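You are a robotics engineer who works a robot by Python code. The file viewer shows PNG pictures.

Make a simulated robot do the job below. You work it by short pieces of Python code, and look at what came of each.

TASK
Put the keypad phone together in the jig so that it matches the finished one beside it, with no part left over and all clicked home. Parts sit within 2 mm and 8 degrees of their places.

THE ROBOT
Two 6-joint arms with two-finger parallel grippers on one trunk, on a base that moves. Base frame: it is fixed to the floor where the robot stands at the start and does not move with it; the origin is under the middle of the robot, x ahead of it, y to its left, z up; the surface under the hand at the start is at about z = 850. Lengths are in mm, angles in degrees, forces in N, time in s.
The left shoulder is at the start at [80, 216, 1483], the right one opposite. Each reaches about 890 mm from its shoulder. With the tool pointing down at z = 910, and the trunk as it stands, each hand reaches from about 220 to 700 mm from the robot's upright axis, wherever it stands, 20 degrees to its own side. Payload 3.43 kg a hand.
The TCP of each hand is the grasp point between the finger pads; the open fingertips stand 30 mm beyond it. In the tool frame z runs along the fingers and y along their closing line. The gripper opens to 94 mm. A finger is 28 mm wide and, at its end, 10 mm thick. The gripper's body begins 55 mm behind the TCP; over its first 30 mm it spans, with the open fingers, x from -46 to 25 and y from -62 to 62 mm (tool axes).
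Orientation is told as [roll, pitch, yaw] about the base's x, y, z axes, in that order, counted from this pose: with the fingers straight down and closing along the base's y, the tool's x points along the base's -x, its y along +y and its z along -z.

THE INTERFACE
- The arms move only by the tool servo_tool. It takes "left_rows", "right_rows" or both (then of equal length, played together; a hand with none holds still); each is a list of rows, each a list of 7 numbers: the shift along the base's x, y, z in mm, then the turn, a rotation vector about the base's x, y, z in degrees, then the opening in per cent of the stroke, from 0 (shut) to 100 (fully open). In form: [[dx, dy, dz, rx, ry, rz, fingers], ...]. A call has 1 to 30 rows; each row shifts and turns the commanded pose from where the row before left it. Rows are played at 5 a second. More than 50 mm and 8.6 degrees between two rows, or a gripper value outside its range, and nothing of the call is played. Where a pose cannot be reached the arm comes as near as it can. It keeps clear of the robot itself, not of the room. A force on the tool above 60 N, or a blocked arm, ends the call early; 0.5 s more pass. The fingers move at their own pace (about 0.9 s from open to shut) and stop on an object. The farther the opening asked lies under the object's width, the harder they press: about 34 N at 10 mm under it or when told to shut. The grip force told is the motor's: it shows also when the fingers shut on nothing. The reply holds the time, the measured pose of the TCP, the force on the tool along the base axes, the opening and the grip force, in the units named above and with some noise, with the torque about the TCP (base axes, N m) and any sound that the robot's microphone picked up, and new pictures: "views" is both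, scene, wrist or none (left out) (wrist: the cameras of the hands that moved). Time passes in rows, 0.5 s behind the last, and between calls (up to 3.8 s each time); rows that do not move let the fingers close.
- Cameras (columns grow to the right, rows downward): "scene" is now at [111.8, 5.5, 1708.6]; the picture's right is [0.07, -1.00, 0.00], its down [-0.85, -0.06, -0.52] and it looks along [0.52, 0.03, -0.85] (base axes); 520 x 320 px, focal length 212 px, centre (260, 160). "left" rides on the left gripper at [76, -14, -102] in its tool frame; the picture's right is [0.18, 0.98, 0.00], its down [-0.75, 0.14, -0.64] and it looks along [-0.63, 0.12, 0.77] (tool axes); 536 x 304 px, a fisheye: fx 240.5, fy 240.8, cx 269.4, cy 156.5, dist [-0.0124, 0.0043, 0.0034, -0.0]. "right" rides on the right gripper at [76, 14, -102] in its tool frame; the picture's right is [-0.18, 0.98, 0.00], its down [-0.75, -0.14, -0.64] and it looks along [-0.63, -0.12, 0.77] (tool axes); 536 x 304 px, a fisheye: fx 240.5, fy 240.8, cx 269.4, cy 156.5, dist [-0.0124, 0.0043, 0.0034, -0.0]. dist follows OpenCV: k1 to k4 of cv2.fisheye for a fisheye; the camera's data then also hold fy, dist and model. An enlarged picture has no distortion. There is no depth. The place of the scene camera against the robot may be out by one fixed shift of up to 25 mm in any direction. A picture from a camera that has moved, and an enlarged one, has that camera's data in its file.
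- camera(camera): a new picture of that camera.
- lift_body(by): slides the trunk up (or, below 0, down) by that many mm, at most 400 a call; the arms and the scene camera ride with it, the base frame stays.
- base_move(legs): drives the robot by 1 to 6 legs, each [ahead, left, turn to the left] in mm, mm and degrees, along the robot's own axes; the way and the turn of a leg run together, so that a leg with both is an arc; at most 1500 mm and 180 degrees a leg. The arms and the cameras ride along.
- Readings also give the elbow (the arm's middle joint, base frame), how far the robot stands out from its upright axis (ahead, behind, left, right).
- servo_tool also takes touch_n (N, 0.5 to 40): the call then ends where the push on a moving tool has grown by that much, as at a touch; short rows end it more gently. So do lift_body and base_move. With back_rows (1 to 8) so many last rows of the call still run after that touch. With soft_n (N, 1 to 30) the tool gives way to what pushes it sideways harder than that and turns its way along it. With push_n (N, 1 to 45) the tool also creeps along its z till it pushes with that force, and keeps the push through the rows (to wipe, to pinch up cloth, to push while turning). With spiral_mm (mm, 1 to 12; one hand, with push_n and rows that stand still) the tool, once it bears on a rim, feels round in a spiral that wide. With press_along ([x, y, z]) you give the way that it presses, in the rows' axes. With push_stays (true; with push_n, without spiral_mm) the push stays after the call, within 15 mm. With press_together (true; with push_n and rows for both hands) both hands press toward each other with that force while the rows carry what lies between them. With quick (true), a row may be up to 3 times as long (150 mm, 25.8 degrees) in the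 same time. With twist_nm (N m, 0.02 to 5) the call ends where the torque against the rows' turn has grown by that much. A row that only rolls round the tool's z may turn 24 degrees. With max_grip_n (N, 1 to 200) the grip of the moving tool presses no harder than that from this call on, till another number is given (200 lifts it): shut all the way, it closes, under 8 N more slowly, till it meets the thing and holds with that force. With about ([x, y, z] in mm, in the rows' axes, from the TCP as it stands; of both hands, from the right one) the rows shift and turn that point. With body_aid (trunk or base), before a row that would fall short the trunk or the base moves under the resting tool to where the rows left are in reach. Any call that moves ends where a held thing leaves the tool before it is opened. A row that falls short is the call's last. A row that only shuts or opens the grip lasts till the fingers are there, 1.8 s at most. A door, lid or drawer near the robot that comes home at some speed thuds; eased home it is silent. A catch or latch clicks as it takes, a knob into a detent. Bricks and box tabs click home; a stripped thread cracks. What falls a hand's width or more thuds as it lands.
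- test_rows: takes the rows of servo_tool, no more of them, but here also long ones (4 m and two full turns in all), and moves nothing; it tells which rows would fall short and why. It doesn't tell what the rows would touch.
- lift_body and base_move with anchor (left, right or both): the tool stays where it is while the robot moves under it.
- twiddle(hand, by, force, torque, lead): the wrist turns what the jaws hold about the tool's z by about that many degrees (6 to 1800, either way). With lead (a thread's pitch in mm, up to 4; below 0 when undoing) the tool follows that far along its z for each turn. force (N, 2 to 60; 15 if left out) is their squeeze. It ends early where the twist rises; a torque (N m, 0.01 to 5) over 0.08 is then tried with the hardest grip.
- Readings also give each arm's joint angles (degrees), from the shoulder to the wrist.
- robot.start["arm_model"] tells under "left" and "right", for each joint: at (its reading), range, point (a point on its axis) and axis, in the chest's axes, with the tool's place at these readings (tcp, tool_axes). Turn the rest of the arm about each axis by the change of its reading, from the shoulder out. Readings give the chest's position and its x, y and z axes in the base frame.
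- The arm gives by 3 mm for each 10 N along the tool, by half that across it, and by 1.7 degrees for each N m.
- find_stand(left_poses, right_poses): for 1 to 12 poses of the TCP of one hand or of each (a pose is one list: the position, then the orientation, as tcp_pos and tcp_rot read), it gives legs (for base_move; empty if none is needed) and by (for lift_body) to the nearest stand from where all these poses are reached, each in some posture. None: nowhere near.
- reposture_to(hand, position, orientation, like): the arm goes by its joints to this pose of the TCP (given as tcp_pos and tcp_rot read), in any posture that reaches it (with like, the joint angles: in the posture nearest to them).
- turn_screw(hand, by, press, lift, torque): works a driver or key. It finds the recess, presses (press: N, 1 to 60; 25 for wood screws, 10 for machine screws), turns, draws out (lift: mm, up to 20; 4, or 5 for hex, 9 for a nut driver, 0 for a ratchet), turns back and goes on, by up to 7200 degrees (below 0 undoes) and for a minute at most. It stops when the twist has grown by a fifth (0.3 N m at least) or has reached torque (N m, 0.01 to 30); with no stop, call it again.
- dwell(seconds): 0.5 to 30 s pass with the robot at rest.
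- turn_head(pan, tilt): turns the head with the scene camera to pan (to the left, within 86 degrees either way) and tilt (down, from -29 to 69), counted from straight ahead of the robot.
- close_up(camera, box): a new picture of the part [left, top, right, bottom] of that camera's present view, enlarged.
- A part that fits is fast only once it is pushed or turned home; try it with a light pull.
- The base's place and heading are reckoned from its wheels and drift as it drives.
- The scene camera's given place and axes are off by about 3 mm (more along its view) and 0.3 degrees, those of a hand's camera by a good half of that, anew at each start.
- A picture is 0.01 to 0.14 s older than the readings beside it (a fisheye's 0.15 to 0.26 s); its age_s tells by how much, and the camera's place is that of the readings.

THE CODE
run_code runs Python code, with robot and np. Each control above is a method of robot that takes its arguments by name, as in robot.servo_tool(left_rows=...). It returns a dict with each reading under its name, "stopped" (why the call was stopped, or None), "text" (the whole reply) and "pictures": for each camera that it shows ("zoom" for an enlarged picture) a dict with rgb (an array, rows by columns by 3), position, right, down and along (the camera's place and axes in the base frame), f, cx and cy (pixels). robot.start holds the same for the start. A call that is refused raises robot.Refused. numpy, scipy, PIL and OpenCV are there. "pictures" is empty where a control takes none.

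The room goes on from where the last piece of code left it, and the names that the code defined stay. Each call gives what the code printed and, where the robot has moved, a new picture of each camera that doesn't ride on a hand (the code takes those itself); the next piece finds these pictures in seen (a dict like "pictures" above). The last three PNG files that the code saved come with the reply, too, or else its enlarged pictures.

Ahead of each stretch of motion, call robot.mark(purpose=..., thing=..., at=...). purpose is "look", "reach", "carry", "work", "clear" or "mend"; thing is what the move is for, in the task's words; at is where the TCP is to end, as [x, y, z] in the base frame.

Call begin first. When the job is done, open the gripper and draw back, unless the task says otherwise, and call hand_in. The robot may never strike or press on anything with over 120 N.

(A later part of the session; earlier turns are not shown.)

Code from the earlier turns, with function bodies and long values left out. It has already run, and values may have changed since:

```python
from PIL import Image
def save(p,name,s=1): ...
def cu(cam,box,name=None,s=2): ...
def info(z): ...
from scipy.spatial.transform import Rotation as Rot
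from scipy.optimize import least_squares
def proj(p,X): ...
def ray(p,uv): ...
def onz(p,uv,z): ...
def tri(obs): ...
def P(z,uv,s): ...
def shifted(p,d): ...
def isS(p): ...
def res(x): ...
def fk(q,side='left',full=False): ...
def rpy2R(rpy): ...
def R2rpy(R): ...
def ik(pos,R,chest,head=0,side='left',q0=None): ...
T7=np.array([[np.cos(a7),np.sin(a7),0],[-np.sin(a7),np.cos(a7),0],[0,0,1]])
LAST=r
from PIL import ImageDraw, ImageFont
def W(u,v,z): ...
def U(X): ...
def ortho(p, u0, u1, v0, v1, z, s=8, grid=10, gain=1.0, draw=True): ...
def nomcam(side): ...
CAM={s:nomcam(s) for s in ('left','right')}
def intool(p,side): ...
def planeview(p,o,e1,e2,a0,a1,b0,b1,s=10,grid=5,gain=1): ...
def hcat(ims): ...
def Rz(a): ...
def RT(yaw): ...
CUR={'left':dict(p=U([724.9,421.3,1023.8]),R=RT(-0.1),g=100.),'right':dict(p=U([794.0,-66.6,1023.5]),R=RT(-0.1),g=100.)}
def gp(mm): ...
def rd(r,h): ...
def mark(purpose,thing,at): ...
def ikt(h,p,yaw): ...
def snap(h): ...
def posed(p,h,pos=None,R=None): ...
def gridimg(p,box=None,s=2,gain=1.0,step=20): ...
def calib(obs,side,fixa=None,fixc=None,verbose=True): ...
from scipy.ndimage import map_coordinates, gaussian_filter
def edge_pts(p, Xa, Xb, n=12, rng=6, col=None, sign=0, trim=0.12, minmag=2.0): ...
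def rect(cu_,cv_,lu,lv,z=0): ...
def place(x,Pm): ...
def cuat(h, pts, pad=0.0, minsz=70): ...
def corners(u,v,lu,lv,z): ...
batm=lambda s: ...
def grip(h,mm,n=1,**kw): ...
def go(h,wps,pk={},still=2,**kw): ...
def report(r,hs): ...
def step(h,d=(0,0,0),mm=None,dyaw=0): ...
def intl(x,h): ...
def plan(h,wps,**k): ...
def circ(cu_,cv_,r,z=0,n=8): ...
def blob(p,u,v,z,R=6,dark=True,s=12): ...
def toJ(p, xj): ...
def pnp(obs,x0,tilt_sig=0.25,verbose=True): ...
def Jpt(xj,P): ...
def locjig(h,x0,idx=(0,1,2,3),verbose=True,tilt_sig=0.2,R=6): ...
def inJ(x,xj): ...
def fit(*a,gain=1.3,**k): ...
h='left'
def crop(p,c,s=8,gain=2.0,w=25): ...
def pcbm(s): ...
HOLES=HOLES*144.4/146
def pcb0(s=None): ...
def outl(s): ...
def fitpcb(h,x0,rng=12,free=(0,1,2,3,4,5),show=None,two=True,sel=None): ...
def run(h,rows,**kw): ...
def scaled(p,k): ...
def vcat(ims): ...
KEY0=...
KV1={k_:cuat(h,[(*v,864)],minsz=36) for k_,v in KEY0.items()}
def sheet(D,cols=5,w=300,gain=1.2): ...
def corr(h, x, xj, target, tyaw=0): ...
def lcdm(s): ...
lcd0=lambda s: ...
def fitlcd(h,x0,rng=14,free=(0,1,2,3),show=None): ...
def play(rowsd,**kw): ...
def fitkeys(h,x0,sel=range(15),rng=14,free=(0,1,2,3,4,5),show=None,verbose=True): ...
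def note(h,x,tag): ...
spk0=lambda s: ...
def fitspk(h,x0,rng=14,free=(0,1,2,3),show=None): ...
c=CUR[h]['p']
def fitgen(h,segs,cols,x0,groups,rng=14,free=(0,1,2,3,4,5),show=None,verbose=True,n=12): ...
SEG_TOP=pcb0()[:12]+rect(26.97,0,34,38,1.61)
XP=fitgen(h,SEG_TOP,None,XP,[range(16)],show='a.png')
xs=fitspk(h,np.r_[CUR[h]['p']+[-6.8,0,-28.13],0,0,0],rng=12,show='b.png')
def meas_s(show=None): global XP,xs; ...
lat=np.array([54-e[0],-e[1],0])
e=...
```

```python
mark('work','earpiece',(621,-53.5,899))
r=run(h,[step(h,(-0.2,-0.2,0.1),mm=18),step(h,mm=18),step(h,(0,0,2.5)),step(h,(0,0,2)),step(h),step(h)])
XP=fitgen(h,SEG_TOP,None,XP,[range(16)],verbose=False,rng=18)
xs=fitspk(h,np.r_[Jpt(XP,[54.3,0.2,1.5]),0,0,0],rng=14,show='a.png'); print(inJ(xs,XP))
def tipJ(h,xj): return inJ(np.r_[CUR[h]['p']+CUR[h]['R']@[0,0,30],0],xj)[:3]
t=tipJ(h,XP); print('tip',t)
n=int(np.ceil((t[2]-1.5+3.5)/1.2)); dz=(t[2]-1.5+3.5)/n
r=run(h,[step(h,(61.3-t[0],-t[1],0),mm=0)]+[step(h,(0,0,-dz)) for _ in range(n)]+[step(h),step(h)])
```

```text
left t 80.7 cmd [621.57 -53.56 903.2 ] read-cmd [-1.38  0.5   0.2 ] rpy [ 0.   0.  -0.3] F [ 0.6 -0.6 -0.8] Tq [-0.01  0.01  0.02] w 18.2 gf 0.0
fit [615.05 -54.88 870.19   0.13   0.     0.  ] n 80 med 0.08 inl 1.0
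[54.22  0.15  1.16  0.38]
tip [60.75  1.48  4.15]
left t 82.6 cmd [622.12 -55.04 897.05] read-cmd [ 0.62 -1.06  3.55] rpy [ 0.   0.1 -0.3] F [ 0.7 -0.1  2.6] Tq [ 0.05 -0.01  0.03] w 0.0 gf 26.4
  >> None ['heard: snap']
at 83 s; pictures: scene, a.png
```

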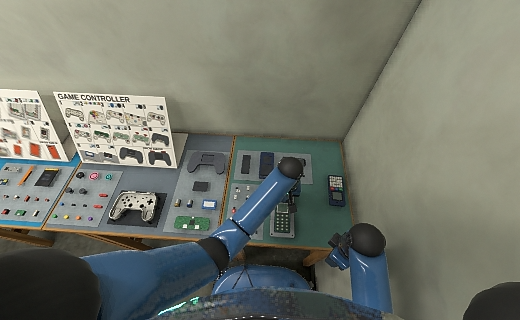

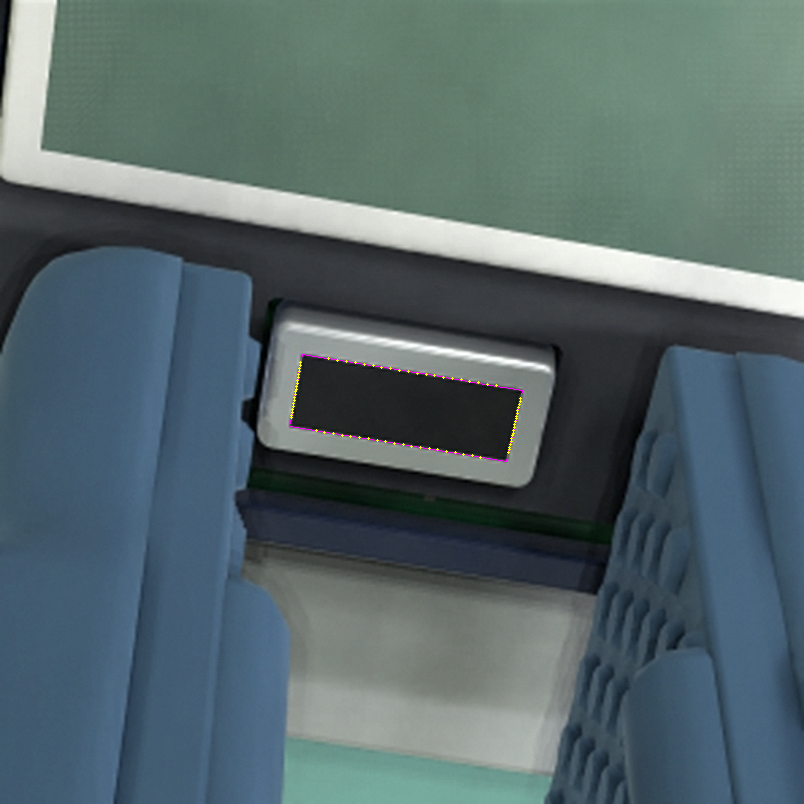

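```python
mark('reach','star key',(533,134,896))
c=CUR[h]['p']
r=go(h,[((c[0],c[1],910),None,None,10),((605,-20,920),0,22,30),((540,120,920),None,None,35),((533,134,910),None,None,10)],still=3)
Ks=cuat(h,[(532,134,866)],minsz=50); save(Ks,'a.png',1.5)
ortho(Ks,518,546,119,149,868.5,s=28,grid=2).save('b.png')
KV2={k_:cuat(h,[(*KEY0[k_],860)],minsz=44) for k_ in ['END','2','5','6','9','7','0','OK']}
sheet(KV2,4,400).save('c.png')
```

```text
left t 85.7 cmd [533. 134. 910.] read-cmd [0.46 0.09 1.  ] rpy [ 0.1  0.2 -0.3] F [-0.2  0.  -0.3] Tq [0.01 0.01 0.02] w 22.1 gf 0.0
at 86 s; pictures: scene, a.png, b.png, c.png
```

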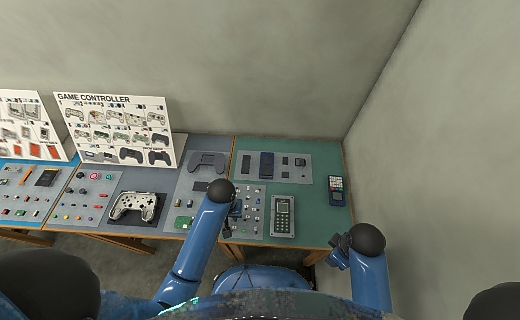

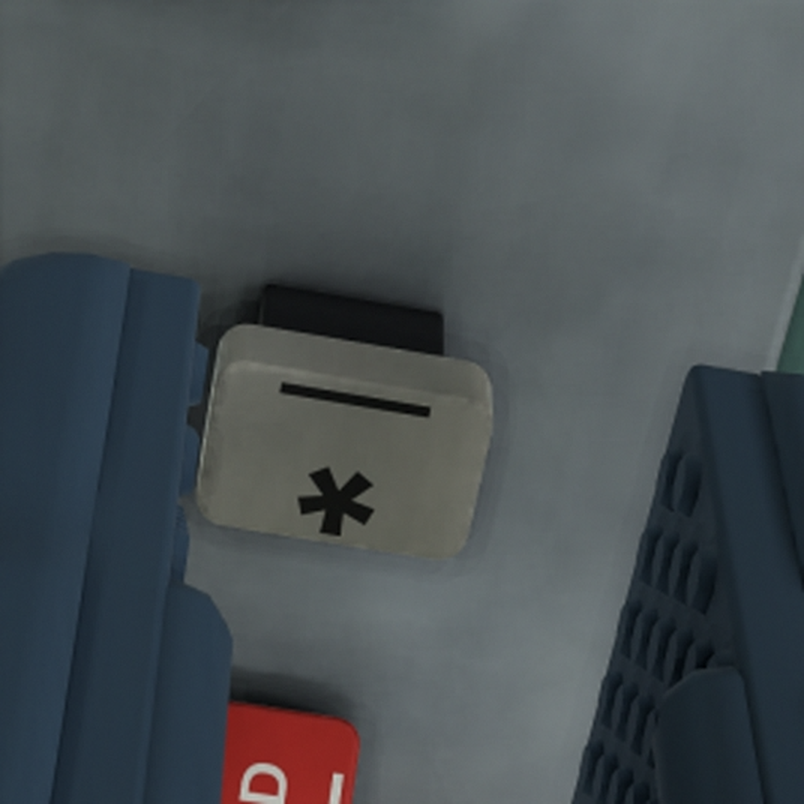

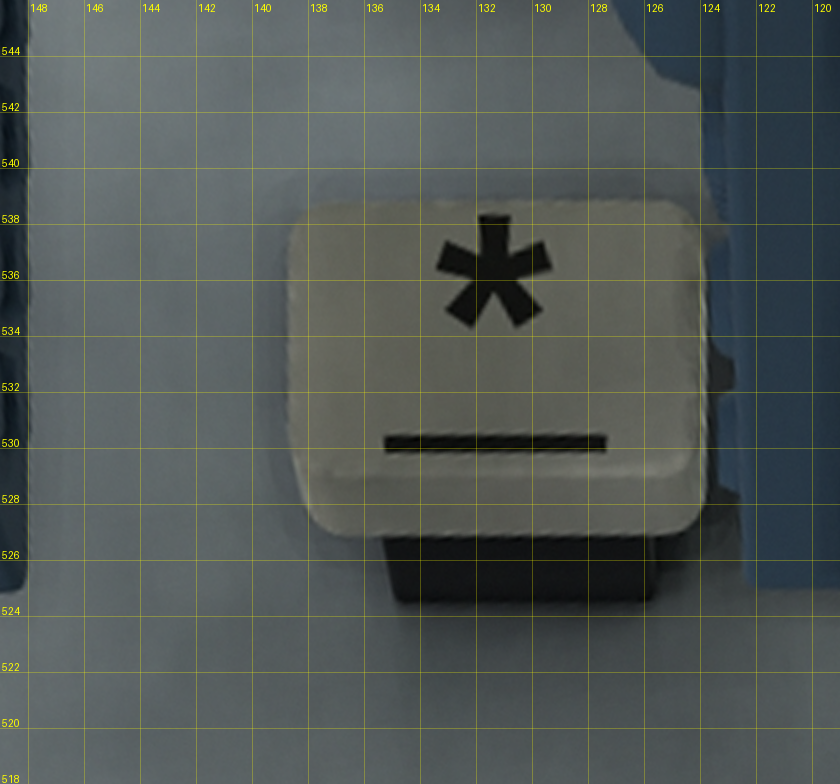

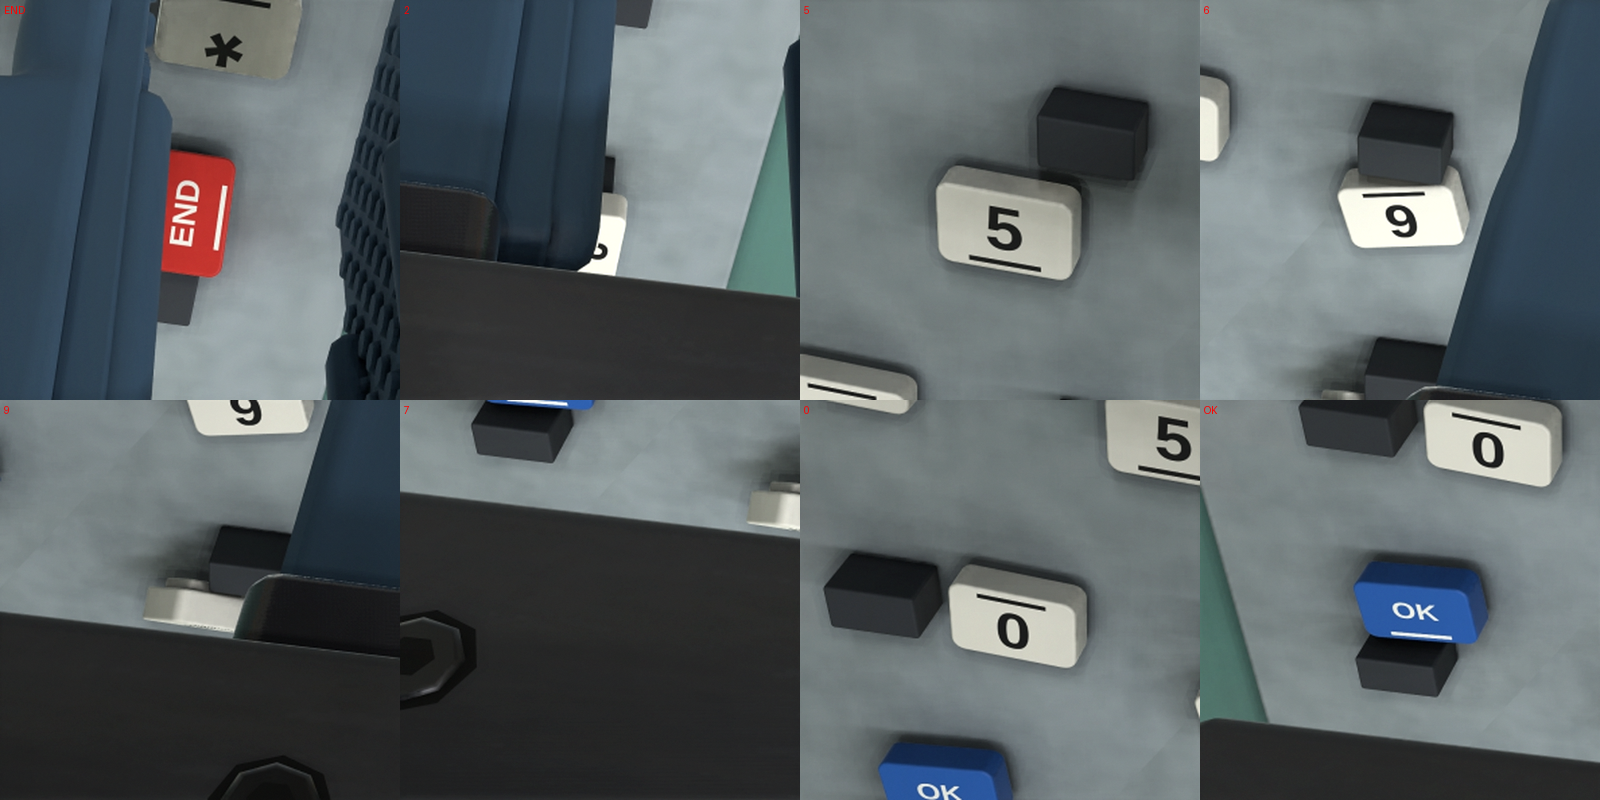

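```python
def mk(segs,col,sign,n=8,trim=0.15,w=1.0):
    o=[]
    for a,b in segs:
        for t in (np.linspace(trim,1-trim,n) if n>1 else [0.5]):
            o.append(np.r_[a+(b-a)*t,(b-a)/np.linalg.norm(b-a),col,sign,w])
    return np.array(o)
def hitbox(o,X,lo,hi):
    d=X-o; 
    with np.errstate(divide='ignore',invalid='ignore'):
        t1=(np.array(lo)-o)/d; t2=(np.array(hi)-o)/d
    tn=np.minimum(t1,t2).max(1); tf=np.maximum(t1,t2).min(1)
    return (tn<tf)&(tf>0)&(tn<0.998)
WID={'left':22,'right':50}
def hidden(h,Xt,extra=(),m=0.5):
    c=CUR[h]; L=(Xt-c['p'])@c['R']; o=CAM[h]['position']; w=LAST[h+'_gripper_width']/2
    bx=[((-14.3-m,w-m,-55),(14.3+m,w+11.5+m,30+m)),((-14.3-m,-w-11.5-m,-55),(14.3+m,-w+m,30+m)),
        ((-15-m,w-1.2-m,-55),(15+m,w+16+m,9)),((-15-m,-w-16-m,-55),(15+m,-w+1.2+m,9)),((-50,-64,-90),(27,64,-53)),((-18,-w-20,-60),(18,w+20,-42))]+list(extra)
    hd=np.zeros(len(L),bool)
    for lo,hi in bx: hd|=hitbox(o,L,lo,hi)
    return hd
def search(p,X,Tn,M,rng,minmag):
    img=p.get('_s')
    if img is None: img=gaussian_filter(p['rgb'].astype(float),(0.8,0.8,0)); p['_s']=img
    a=proj(p,X); d=proj(p,X+Tn*0.05)-a; d/=np.linalg.norm(d,axis=1)[:,None]; nr=np.c_[d[:,1],-d[:,0]]
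    ss=np.arange(-rng,rng+.01,0.25)
    Q=a[:,None,None]+ss[None,:,None,None]*nr[:,None,None]+np.arange(-2,3)[None,None,:,None]*d[:,None,None]-0.5
    ok=(Q.reshape(len(a),-1).min(1)>1)&(Q[...,0].reshape(len(a),-1).max(1)<img.shape[1]-2)&(Q[...,1].reshape(len(a),-1).max(1)<img.shape[0]-2)
    pr=np.stack([map_coordinates(img[...,c],[Q[...,1],Q[...,0]],order=1).mean(2) for c in range(3)],-1)
    g=np.gradient(pr,0.25,axis=1)
    m=np.where((M[:,9]==0)[:,None],np.linalg.norm(g,axis=2),M[:,9][:,None]*(g*M[:,None,6:9]).sum(2))
    i=m.argmax(1); mx=m.max(1); ok&=(i>1)&(i<len(ss)-2)&(mx>minmag)
    s0=np.zeros(len(a))
    for k in np.where(ok)[0]:
        lo=hi=i[k]
        while lo>0 and m[k,lo-1]>0.6*mx[k]: lo-=1
        while hi<len(ss)-1 and m[k,hi+1]>0.6*mx[k]: hi+=1
        w=m[k,lo:hi+1]-0.6*mx[k]; s0[k]=(w*ss[lo:hi+1]).sum()/w.sum()
    return ok,a+s0[:,None]*nr,nr,m,ss
def Rx_(x): return Rot.from_euler('xyz',[x[4],x[5],x[3]],degrees=True).as_matrix()
def coarse(pics,M,x,span=3.0,st=0.2,yaws=(0,),minmag=0):
    # grid search over u,v (and yaw) on the edge response
    best=(-1,None)
    G=np.arange(-span,span+.01,st); DU,DV=[t.ravel() for t in np.meshgrid(G,G)]
    for dy in yaws:
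        xx=x.copy(); xx[3]+=dy; sc=np.zeros(len(DU))
        for p,idx in pics:
            Mi=M[idx][::max(1,len(idx)//120)]
            if '_g' not in p:
                sg=max(1.0,st*p['f']/150*0.8); im=p['rgb'].astype(float)
                p['_g']=[gaussian_filter(im,(sg,sg,0),order=o)*sg for o in ((0,1,0),(1,0,0))]
            X=place(xx,Mi[:,:3]); Tn=Mi[:,3:6]@Rx_(xx).T@T7; a=proj(p,X); d=proj(p,X+Tn*0.05)-a; d/=np.linalg.norm(d,axis=1)[:,None]
            q=proj(p,X[None]+(np.c_[DU,DV,0*DU]@T7)[:,None])-0.5
            xi=np.clip(np.round(q[...,0]).astype(int),0,p['rgb'].shape[1]-1); yi=np.clip(np.round(q[...,1]).astype(int),0,p['rgb'].shape[0]-1)
            g=p['_g'][0][yi,xi]*d[None,:,1,None]-p['_g'][1][yi,xi]*d[None,:,0,None]
            m=np.where(Mi[None,:,9]==0,np.linalg.norm(g,axis=2),Mi[None,:,9]*(g*Mi[None,:,6:9]).sum(2))
            sc+=(np.clip(m,-4,8)*Mi[None,:,10]).sum(1)
        k=sc.argmax()
        if sc[k]>best[0]: best=(sc[k],xx+np.r_[DU[k],DV[k],0,0,0,0])
    return best[1]
def fit2(pics,M,x0,free=(0,1,2,3),rngs=(6,4,3),prior=None,show=None,minmag=0.8,gain=1.5,verbose=True,tag=''):
    x=np.array(x0[:6],float); free=list(free)
    for rg in rngs:
        ob=[]
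        for p,idx in pics:
            Mi=M[idx]; ok,uv,nr,_,_=search(p,place(x,Mi[:,:3]),Mi[:,3:6]@Rx_(x).T@T7,Mi,rg,minmag); ob.append((p,Mi[ok],uv[ok],nr[ok]))
        def f(y):
            xx=x.copy(); xx[free]=y
            o=[((proj(p,place(xx,Mi[:,:3]))-uv)*nr).sum(1)*Mi[:,10] for p,Mi,uv,nr in ob]
            return np.concatenate(o)
        def fp(y):
            r_=f(y); r_=np.sign(r_)*0.6*np.sqrt(np.log1p((r_/0.6)**2)); 
            if prior is None: return r_
            xx=x.copy(); xx[free]=y
            return np.r_[r_,[(xx[k]-m_)/s_ for k,m_,s_ in prior]]
        s=least_squares(fp,x[free]); x[free]=s.x; rs=f(s.x)
    Q=dict(n=len(rs),tot=sum(len(i) for _,i in pics),med=float(np.median(np.abs(rs))),inl=float((np.abs(rs)<1).mean()))
    global QUAL; QUAL=Q
    if verbose: print(tag,'fit',x,'n %d/%d med %.2f inl %.2f'%(Q['n'],Q['tot'],Q['med'],Q['inl']))
    if show is not None:
        ims=[]
        for (p,Mi,uv,nr),(_,idx) in zip(ob,pics):
            im=Image.fromarray(np.clip(p['rgb']*float(gain),0,255).astype(np.uint8)); d=ImageDraw.Draw(im)
            for u_,v_ in uv: d.point([u_,v_],fill=(255,255,0))
            for u_,v_ in proj(p,place(x,M[idx][:,:3])): d.ellipse([u_-1,v_-1,u_+.5,v_+.5],fill=(255,0,255))
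            ims.append(im)
        show+=ims
    return x
GREY=(0.58,0.58,0.58)
def keym(s,col=GREY,sg=1):
    W_,L_,bo,bl,bt=s
    r_=rect(0,0,W_,L_); b=rect(-bo,0,bt,bl)
    return b,r_
xk=fit([Ks],lambda s: rect(-3.8,0,s[0],8),[534,131.3,868,0,0,0,0.6],free=(0,1,2,3,6),signs=[1]*4,rngs=(4,3,2.5),n=12)
xk2=fit([Ks],lambda s: [rect(s[0],s[1],s[2],s[3])[i] for i in (0,1,3)]+[rect(s[0],s[1],s[2],s[3],-4.3)[2]],list(xk[:6])+[0,0,10,15],free=(6,7,8,9),rngs=(6,4,2.5),n=20,minmag=0.5,show='a.png')
```

```text
fit [534.57 131.41 867.29   0.12   0.     0.     0.62] n 48 med 0.05 inl 1.0
fit [534.57 131.41 867.29   0.12   0.     0.    -0.01  -0.08   9.93  15.07] n 79 med 0.13 inl 0.96
at 86 s; pictures: a.png
```

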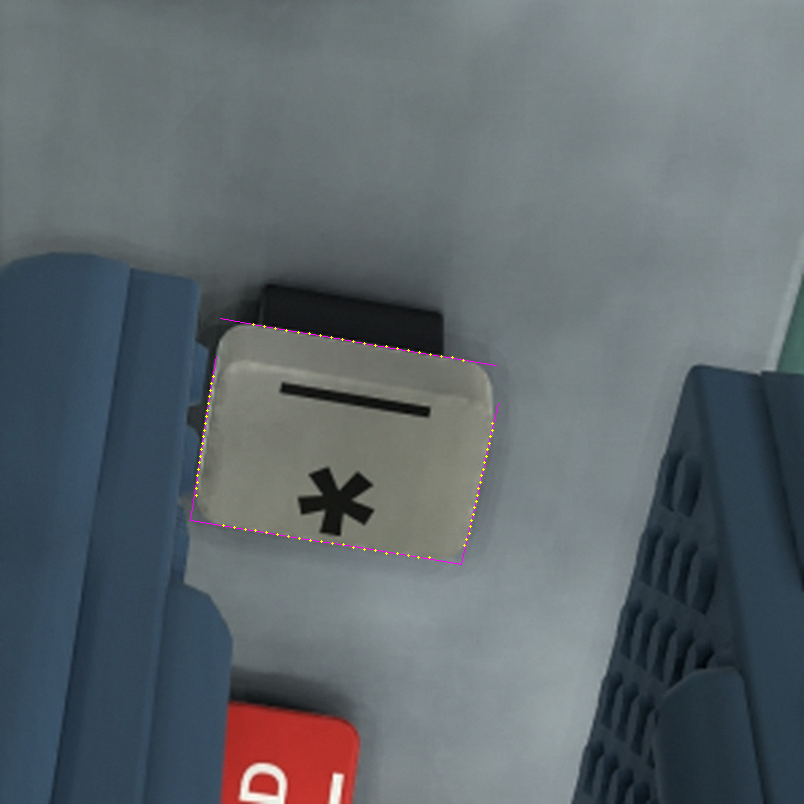

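```python
COLORED={'OK','CALL','END'}
BARS={'w':(3.8,8.0,0.62),'c':(3.8,8.0,1.0)}
def keypts(name,x,campos,barw=1.0):
    bo,bl,bt=BARS['c' if name in COLORED else 'w']; sg=-1 if name in COLORED else 1
    b=rect(-bo,0,bt,bl)
    M=[mk([b[0],b[2]],GREY,sg,10,0.08,barw),mk([b[1],b[3]],GREY,sg,5,0.45,barw*1.5)]
    cl=Rx_(x).T@(campos-x[:3]); top=rect(0,0,9.95,15.0,-0.1); bot=rect(0,0,9.95,15.0,-4.3)
    for i,(nrm,dist) in enumerate([((1,0),5),((0,-1),7.5),((-1,0),5),((0,1),7.5)]):
        facing=cl[0]*nrm[0]+cl[1]*nrm[1]>dist
        M.append(mk([(bot if facing else top)[i]],GREY,0,12 if i%2==0 else 8,0.18 if i%2==0 else 0.25,0.6))
    return np.vstack(M)
def fitkey(h,name,x0,span=2.0,free=(0,1,2,3),show=None,yaws=(0,),prior=None,verbose=True,pic=None):
    x=np.array(x0[:6],float); p=pic if pic is not None else cuat(h,[x[:3]],minsz=46); cp=U(p['position'])
    M=keypts(name,x,cp); idx=np.where(~hidden(h,U(place(x,M[:,:3]).T).T,m=0.15))[0] if pic is None else np.arange(len(M))
    if span>0: x=coarse([(p,idx)],M,x,span,0.15,yaws)
    M=keypts(name,x,cp); idx=np.where(~hidden(h,U(place(x,M[:,:3]).T).T,m=0.15))[0] if pic is None else np.arange(len(M))
    return fit2([(p,idx)],M,x,free,(5,3.5,2.5),prior,show,verbose=verbose,tag=name)
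sh=[]
xk=fitkey(h,'*',[534.5,131.4,867.3,0,0,0],show=sh)
def grasp_pose(xk,tyaw,xoff,ov):
    R=Rx_(xk)@RT(tyaw)   # tyaw: tool's yaw against the key
    return xk[:3]-R@np.array([xoff,0,30-ov]),R
g,R=grasp_pose(xk,0,0,2.5)
r=go(h,[(g+[0,0,5],R,None,5),(g,None,None,2.5)],still=3)
xk=fitkey(h,'*',xk,show=sh); print(intl(xk,h))
t=intl(xk,h)
if abs(t[2]-27.5)<0.8:
    r=run(h,[step(h,mm=0),step(h)],max_grip_n=20)
    xk=fitkey(h,'*',xk,show=sh); print(intl(xk,h))
hcat(sh).save('a.png')
```

```text
* fit [534.53 131.4  867.38   0.03   0.     0.  ] n 66/66 med 0.10 inl 1.00
left t 87.8 cmd [534.53 131.4  894.88] read-cmd [-1.07 -0.53 -0.68] rpy [0.  0.3 0.2] F [ 0.2  0.8 -0.3] Tq [-0.01 -0.01  0.03] w 22.1 gf 0.2
* fit [535.32 132.66 867.74  -0.31   0.     0.  ] n 70/70 med 0.12 inl 1.00
[-0.78  1.26 27.14]
left t 89.0 cmd [534.53 131.4  894.88] read-cmd [ 0.52 -2.34 -0.48] rpy [0.1 0.3 0.2] F [-1.7 -0.1  0.2] Tq [-0.01  0.02 -0.03] w 14.3 gf 19.5
* fit [535.47 131.34 867.04   0.28   0.     0.  ] n 51/52 med 0.11 inl 1.00
[-0.93 -0.06 27.84]
at 89 s; pictures: scene, a.png
```

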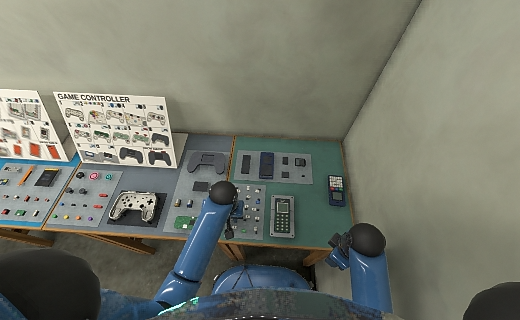

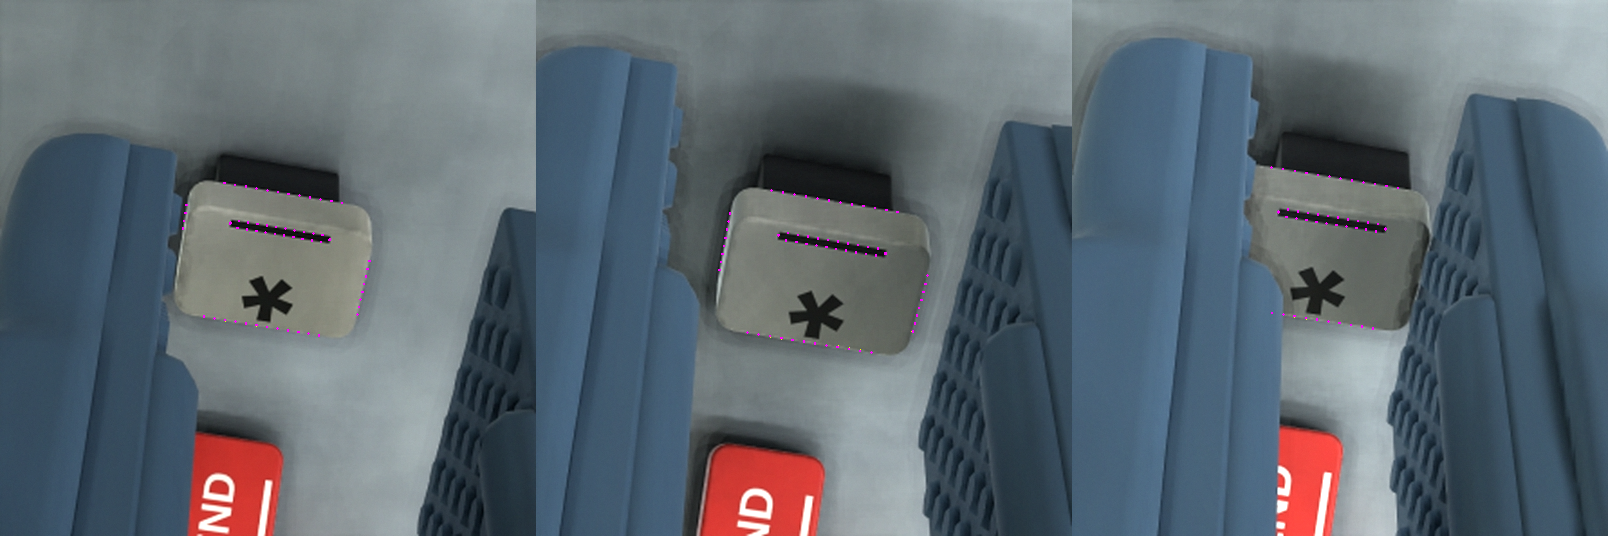

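```python
LAY=[['CALL','OK','END'],['1','2','3'],['4','5','6'],['7','8','9'],['*','0','#']]
ROWU=[-3,-17,-29,-41,-53]
SEAT={LAY[i][j]:np.array([ROWU[i],(1-j)*16.5]) for i in range(5) for j in range(3)}
FILLED=[]
HELD={}
HOLEP=None
def locpcb(h,x0,span=2.5,show=None,free=(0,1,2,3,4,5),verbose=True,holes=True):
    x=np.array(x0[:6],float); groups=[]
    pk=[mk(rect(*SEAT[k_],7.2,11.7),(1,0,0),1,6,0.2) for k_ in SEAT if k_ not in FILLED]
    fr=mk(rect(0.26,0,118.7,49.04)[2:3],(1,-0.8,0),-1,14,0.1,0.5)
    groups.append(np.vstack(pk+[fr])); groups.append(mk(rect(26.97,0,34,38,1.61),(1,0,0),1,16,0.06))
    if HOLEP is not None and holes:
        for P_ in HOLEP: groups.append(mk(circ(P_[0],P_[1],2.93/np.cos(np.pi/16),P_[2],16),GREY,1,1,w=1.5))
    extra=[]
    if h in HELD:
        t=HELD[h]['t']; hw=(5.6,8) if HELD[h].get('long',True) else (8,5.6)
        extra=[((t[0]-hw[0]-.5,t[1]-hw[1],t[2]-1),(t[0]+hw[0]+.5,t[1]+hw[1],t[2]+6.5))]
    M=np.vstack(groups); Xt=U(place(x,M[:,:3]).T).T; cp=CUR[h]['p']+CUR[h]['R']@CAM[h]['position']
    vis=~hidden(h,Xt,extra,m=1.2); cl=Rx_(x).T@(cp-x[:3])
    for k_ in FILLED: vis&=~hitbox(cl,M[:,:3],(SEAT[k_][0]-5.6,SEAT[k_][1]-8.1,0),(SEAT[k_][0]+5.6,SEAT[k_][1]+8.1,4.8))
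    fe=posed(dict(f=240.5,fy=240.8,cx=269.4,cy=156.5,dist=np.array([-0.0124,0.0043,0.0034,0]),model='fisheye'),h)
    q=proj(fe,Xt@T7); vis&=(q[:,1]>-8)&(q[:,0]>60)&(q[:,0]<476)
    pics=[];i0=0
    for gi,g in enumerate(groups):
        idx=np.arange(i0,i0+len(g)); i0+=len(g); idx=idx[vis[idx]]
        if len(idx)<(12 if gi>=2 else 6): continue
        pics.append((cuat(h,Xt[idx],pad=7,minsz=60),idx))
    if span>0: x=coarse(pics,M,x,span,0.25)
    pr=[(4,-0.1,0.15),(5,-0.1,0.15)] if 4 in free else None
    x=fit2(pics,M,x,(0,1,2,3),(9,),None,verbose=False)
    return fit2(pics,M,x,free,(5,3,2.5),pr,show,verbose=verbose,tag='pcb')
def heldpose(h):
    H_=HELD[h]; c=CUR[h]; R=c['R']@H_['R']; e=Rot.from_matrix(R).as_euler('xyz',degrees=True)
    return np.r_[c['p']+c['R']@H_['t'],e[2],e[0],e[1]]
def sethold(h,name,xk,long=True): HELD[h]=dict(name=name,t=intl(xk,h),R=CUR[h]['R'].T@Rx_(xk),long=long)
def tool_for(h,xj,target,tyaw=0):
    R=Rz(xj[3]+tyaw)@HELD[h]['R'].T
    return Jpt(xj,target)-R@HELD[h]['t'],R
xk=fitkey(h,'*',xk,span=0,prior=[(2,CUR[h]['p'][2]-27.3,0.25)],verbose=True); sethold(h,'*',xk); print(HELD[h]['t'])
XP0=np.array([560.3,-53.9,869.8,-0.15,-0.1,-0.1])
g,R=tool_for(h,XP0,[*SEAT['*'],10]); c=CUR[h]['p']
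mark('carry','star key',g-[0,0,5.5])
r=go(h,[(c+[0,0,10],None,None,6),(c+[-3,-15,20],None,None,20),(g+[2,14,8],R,None,32),(g,None,None,6)],still=3)
sh=[]; XP=locpcb(h,XP0,show=sh); note(h,XP,'pcb')
xk=fitkey(h,'*',heldpose(h),span=0,show=sh); print(intl(xk,h),inJ(xk,XP))
hcat(sh).save('a.png')
for i in range(4):
    c_=Jpt(XP,[HOLES[i][0],HOLES[i][1]+0.2,-5.4])
    if hidden(h,c_[None],m=3)[0]: continue
    z_=cuat(h,[c_],minsz=60); b,rad=blob(z_,*c_); print(i,inJ(np.r_[b,0],XP),rad)
```

```text
* fit [535.23 131.29 867.46   0.25   0.     0.  ] n 51/51 med 0.17 inl 0.96
[-0.69 -0.11 27.42]
left t 92.1 cmd [506.63 -37.13 907.1 ] read-cmd [-0.12 -1.48 -0.1 ] rpy [-0.2  0.1 -0.2] F [-0.3  0.1  0.4] Tq [0.   0.02 0.01] w 14.3 gf 19.2
pcb fit [560.16 -51.95 868.94  -0.35  -0.12  -0.15] n 97/108 med 0.10 inl 0.98
* fit [507.6  -37.21 879.24  -0.29   0.     0.  ] n 51/51 med 0.08 inl 1.00
[-0.97 -0.08 27.86] [-52.62  14.39  10.46   0.07]
2 [-71.59 -37.37  -5.4    0.35] 2.962741502153398
3 [-71.57  36.7   -5.4    0.35] 2.965351683329857
at 92 s; pictures: scene, a.png
```

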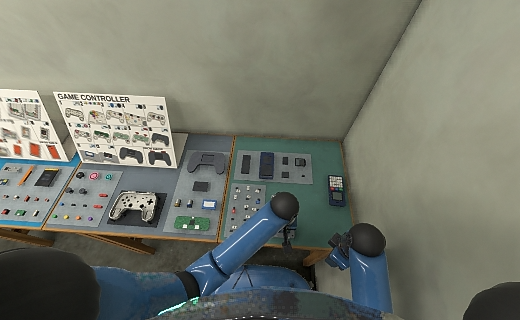

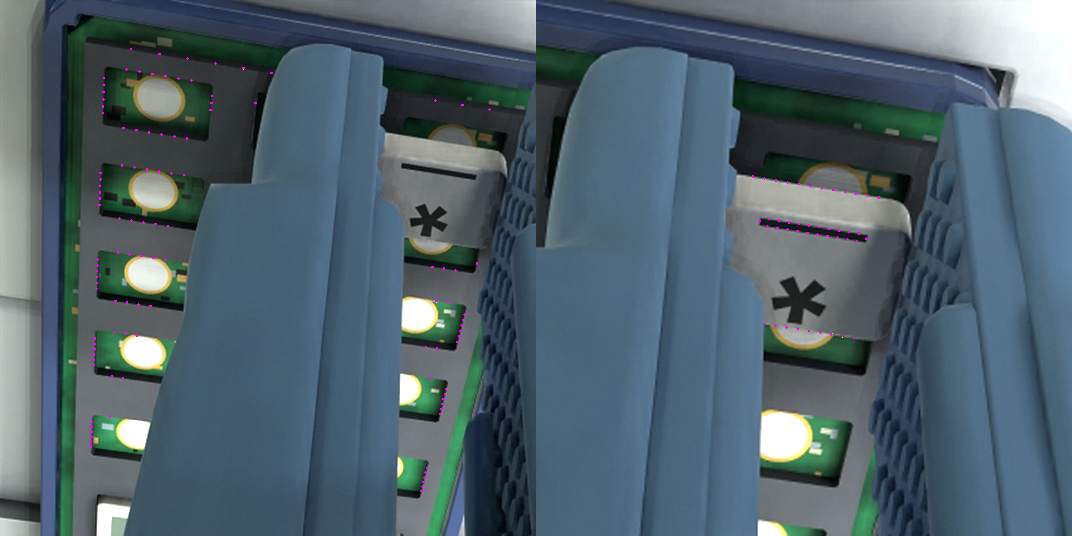

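```python
def meas(h,show=None,verbose=False,span=1.5):
    global XP
    XP=locpcb(h,XP,span=span,show=show,verbose=verbose); q1=dict(QUAL); note(h,XP,'pcb')
    hp=heldpose(h); nm=HELD[h]['name']
    xk=fitkey(h,nm,hp,span=0,show=show,prior=[(2,hp[2],0.15)],free=(0,1,2,3),verbose=verbose); e=inJ(xk,XP); e[:2]-=SEAT[nm]; e[3]=(e[3]+180)%360-180
    print(nm,'err',e,'| in tool',intl(xk,h),'| pcb',XP,'q %.2f/%.2f n%d'%(q1['inl'],QUAL['inl'],q1['n']))
    return e
e=meas(h)
d=np.array([-e[0],-e[1],7.2-e[2]])
r=run(h,[step(h,d*[0.45,0.45,0.3]),step(h,d*[0.4,0.4,0.4]),step(h,d*[0.15,0.15,0.3]),step(h),step(h)])
sh=[]; e=meas(h,sh); hcat(sh).save('a.png')
```

```text
* err [ 0.22 -2.18 10.71  0.06] | in tool [-0.74 -0.12 27.46] | pcb [560.1  -51.9  869.08  -0.34  -0.12  -0.14] q 0.99/1.00 n89
left t 93.2 cmd [506.41 -34.94 903.59] read-cmd [ 0.31 -1.17  1.31] rpy [-0.2  0.1 -0.2] F [ 0.1  0.6 -0.3] Tq [ 0.03 -0.    0.  ] w 14.3 gf 18.7
* err [0.05 0.44 7.53 0.03] | in tool [-0.74 -0.12 27.44] | pcb [560.02 -52.33 868.78  -0.34  -0.1   -0.15] q 0.99/1.00 n100
at 93 s; pictures: scene, a.png
```

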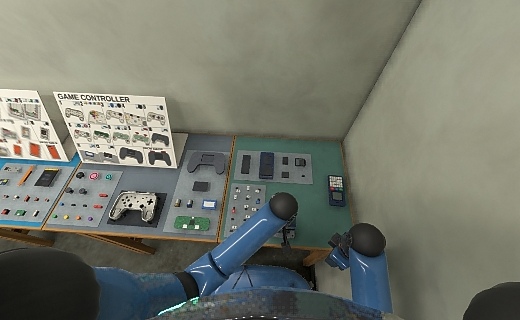

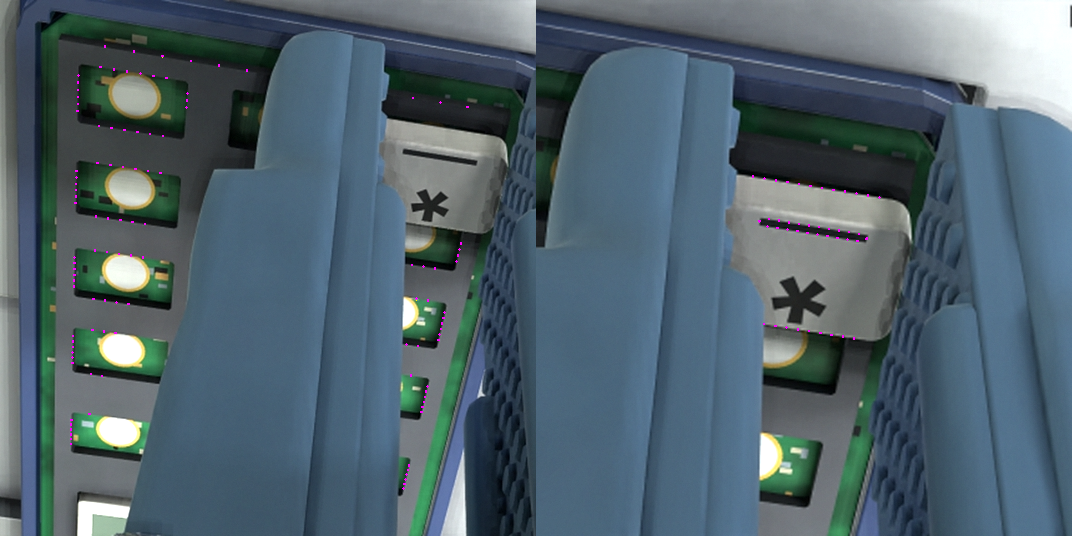

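```python
rows=[step(h,(-e[0]*0.8,-e[1]*0.8,-0.4))]+[step(h,(0,0,-0.55)) for _ in range(7)]+[step(h),step(h)]
r=run(h,rows,touch_n=4)
sh=[]; e=meas(h,sh,span=2.5); hcat(sh).save('a.png')
```

```text
left t 95.6 cmd [506.38 -35.29 899.34] read-cmd [-0.41 -0.42  2.76] rpy [-0.2  0.1 -0.2] F [ 0.5 -0.4  1.9] Tq [-0.02 -0.01 -0.02] w 14.3 gf 19.0
  >> stopped in row 9 (left hand): the force on the tool changed by as much as was asked; the commanded pose now lies on the row's line, as far along as the tool got ["stopped in row 9 (left hand): the force on the tool changed by as much as was asked; the commanded pose now lies on the row's line, as far along as the tool got"]
* err [-0.07  0.47  5.4   0.16] | in tool [-0.87 -0.09 27.43] | pcb [559.81 -53.14 869.46  -0.38  -0.07  -0.19] q 0.99/1.00 n96
at 96 s; pictures: scene, a.png
```

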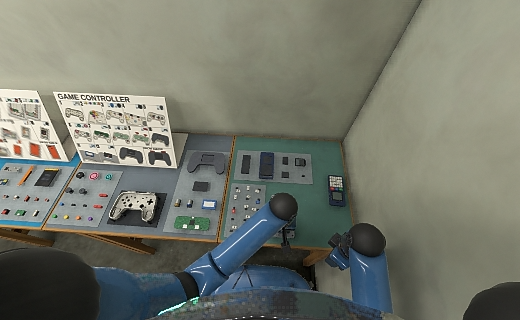

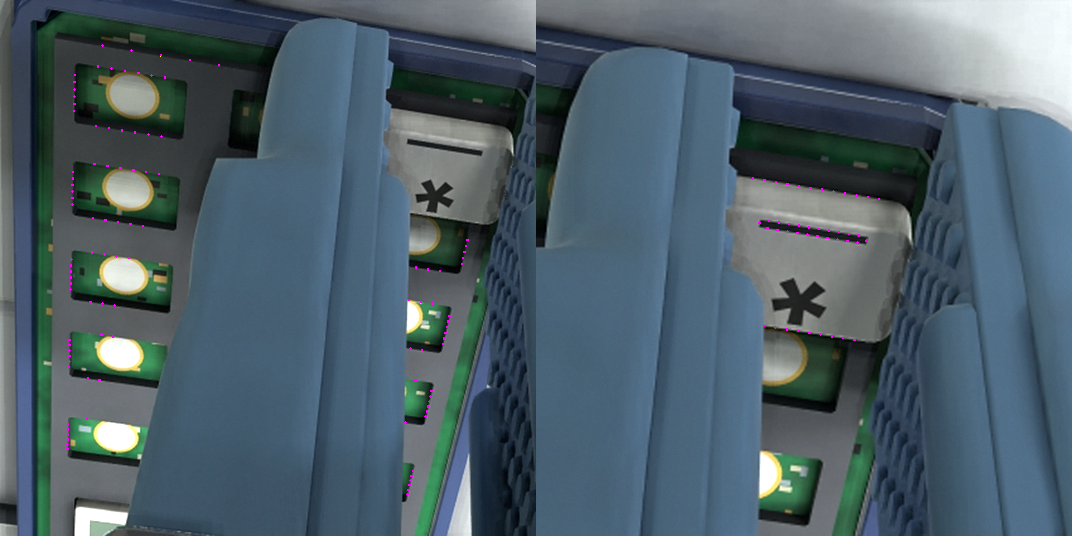

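```python
pr_=snap('right'); save(pr_,'a.png',1.5)
z_=cuat('right',[(507,-37,872)],minsz=36); save(z_,'b.png',1.7)
z2=cuat(h,[Jpt(XP,[-58,16.5,2])],minsz=40); Image.fromarray(np.clip(z2['rgb']*2.5,0,255).astype(np.uint8)).resize((900,900),Image.BICUBIC).save('c.png')
```

```text
at 96 s; pictures: a.png, b.png, c.png
```

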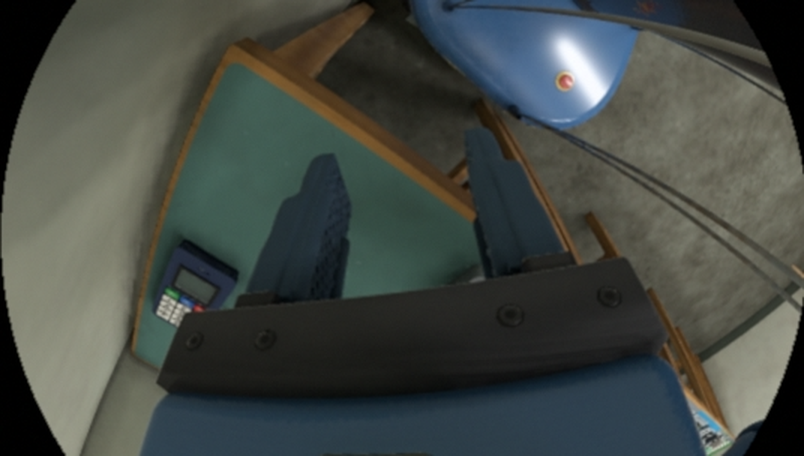

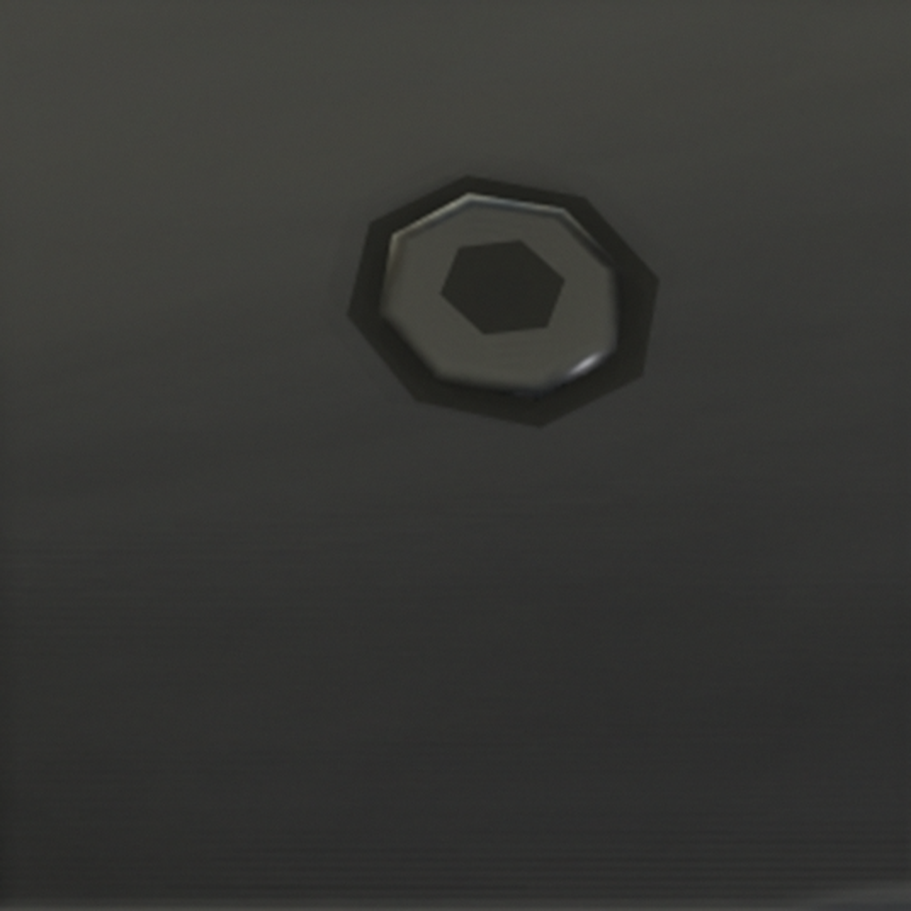

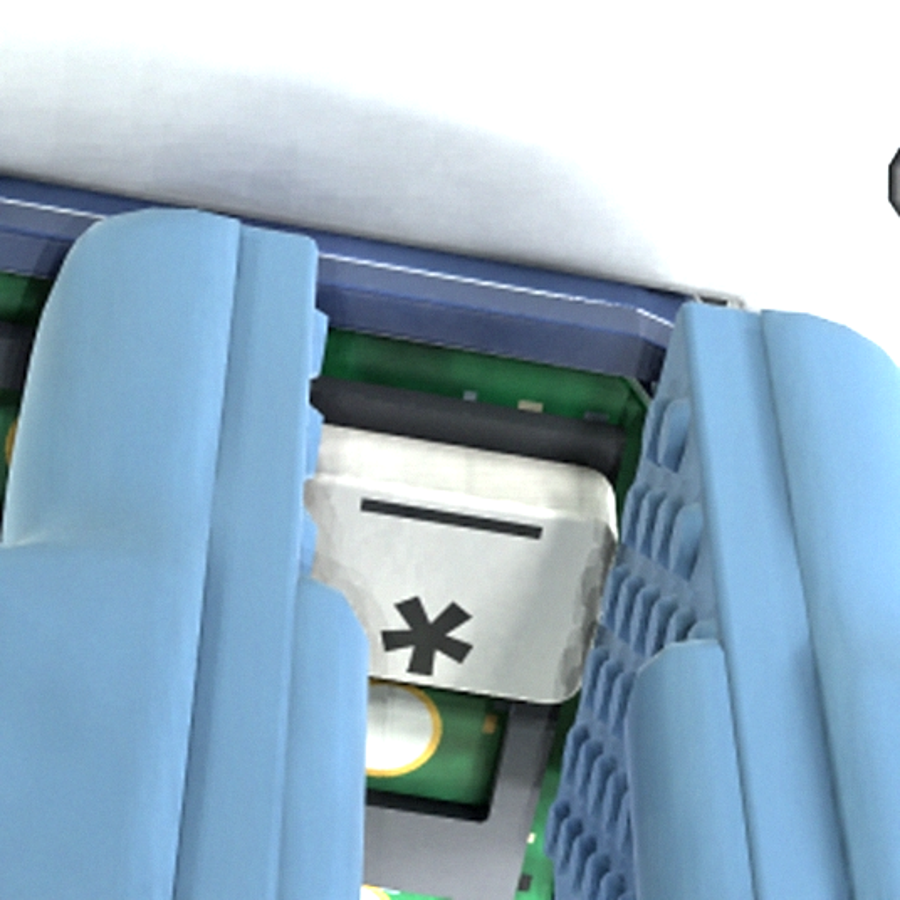

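```python
r=run(h,[step(h,(0.05,-0.35,-0.1)),step(h,(0,-0.3,-0.1)),step(h,(0,0,-0.5)),step(h,(0,0,-0.5)),step(h,(0,0,-0.4)),step(h),step(h),step(h)])
sh=[]; e=meas(h,sh); xk=fitkey(h,'*',heldpose(h),span=0,free=(0,1,2,3,5)); print(intl(xk,h),inJ(xk,XP)); hcat(sh).save('a.png')
```

```text
left t 97.2 cmd [506.02 -36.36 900.5 ] read-cmd [-0.07  0.45  1.5 ] rpy [-0.2  0.1 -0.2] F [-0.2 -0.1  2.9] Tq [0.01 0.01 0.02] w 14.3 gf 18.7
* err [-0.13  0.32  5.45  0.15] | in tool [-0.87 -0.09 27.43] | pcb [559.92 -53.62 867.8   -0.37  -0.08  -0.17] q 0.98/1.00 n99
* fit [506.88 -36.46 873.07  -0.25   0.     0.35] n 51/51 med 0.06 inl 1.00
[-0.86 -0.09 27.43] [-53.14  16.81   5.45   0.12]
at 97 s; pictures: scene, a.png
```

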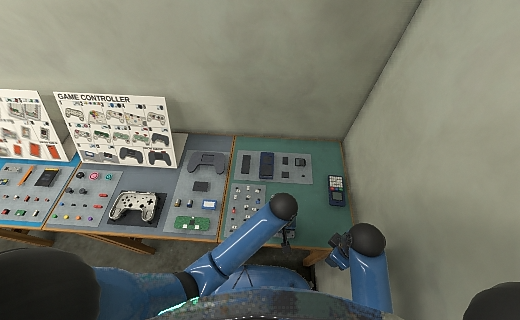

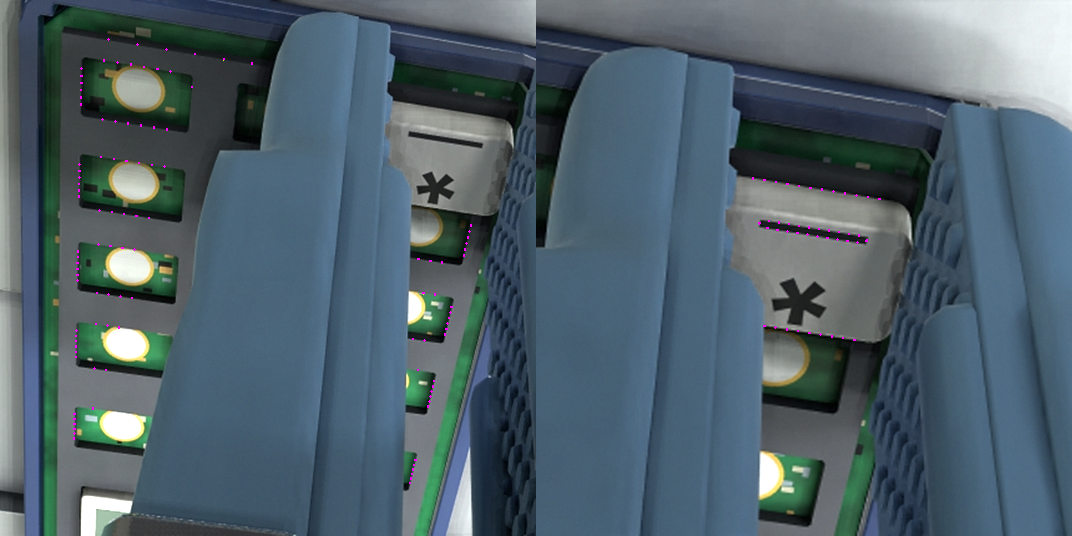

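```python
hcat([gridimg(KV1['5'],(30,60,490,380),1.7,2.0),gridimg(KV2['5'],(150,90,500,400),2.0,2.0)]).save('a.png')
hcat([gridimg(KV1['9'],(120,120,400,320),2.8,2.0),gridimg(KV2['9'],(160,140,420,330),2.8,2.0)]).save('b.png')
```

```text
at 97 s; pictures: a.png, b.png
```

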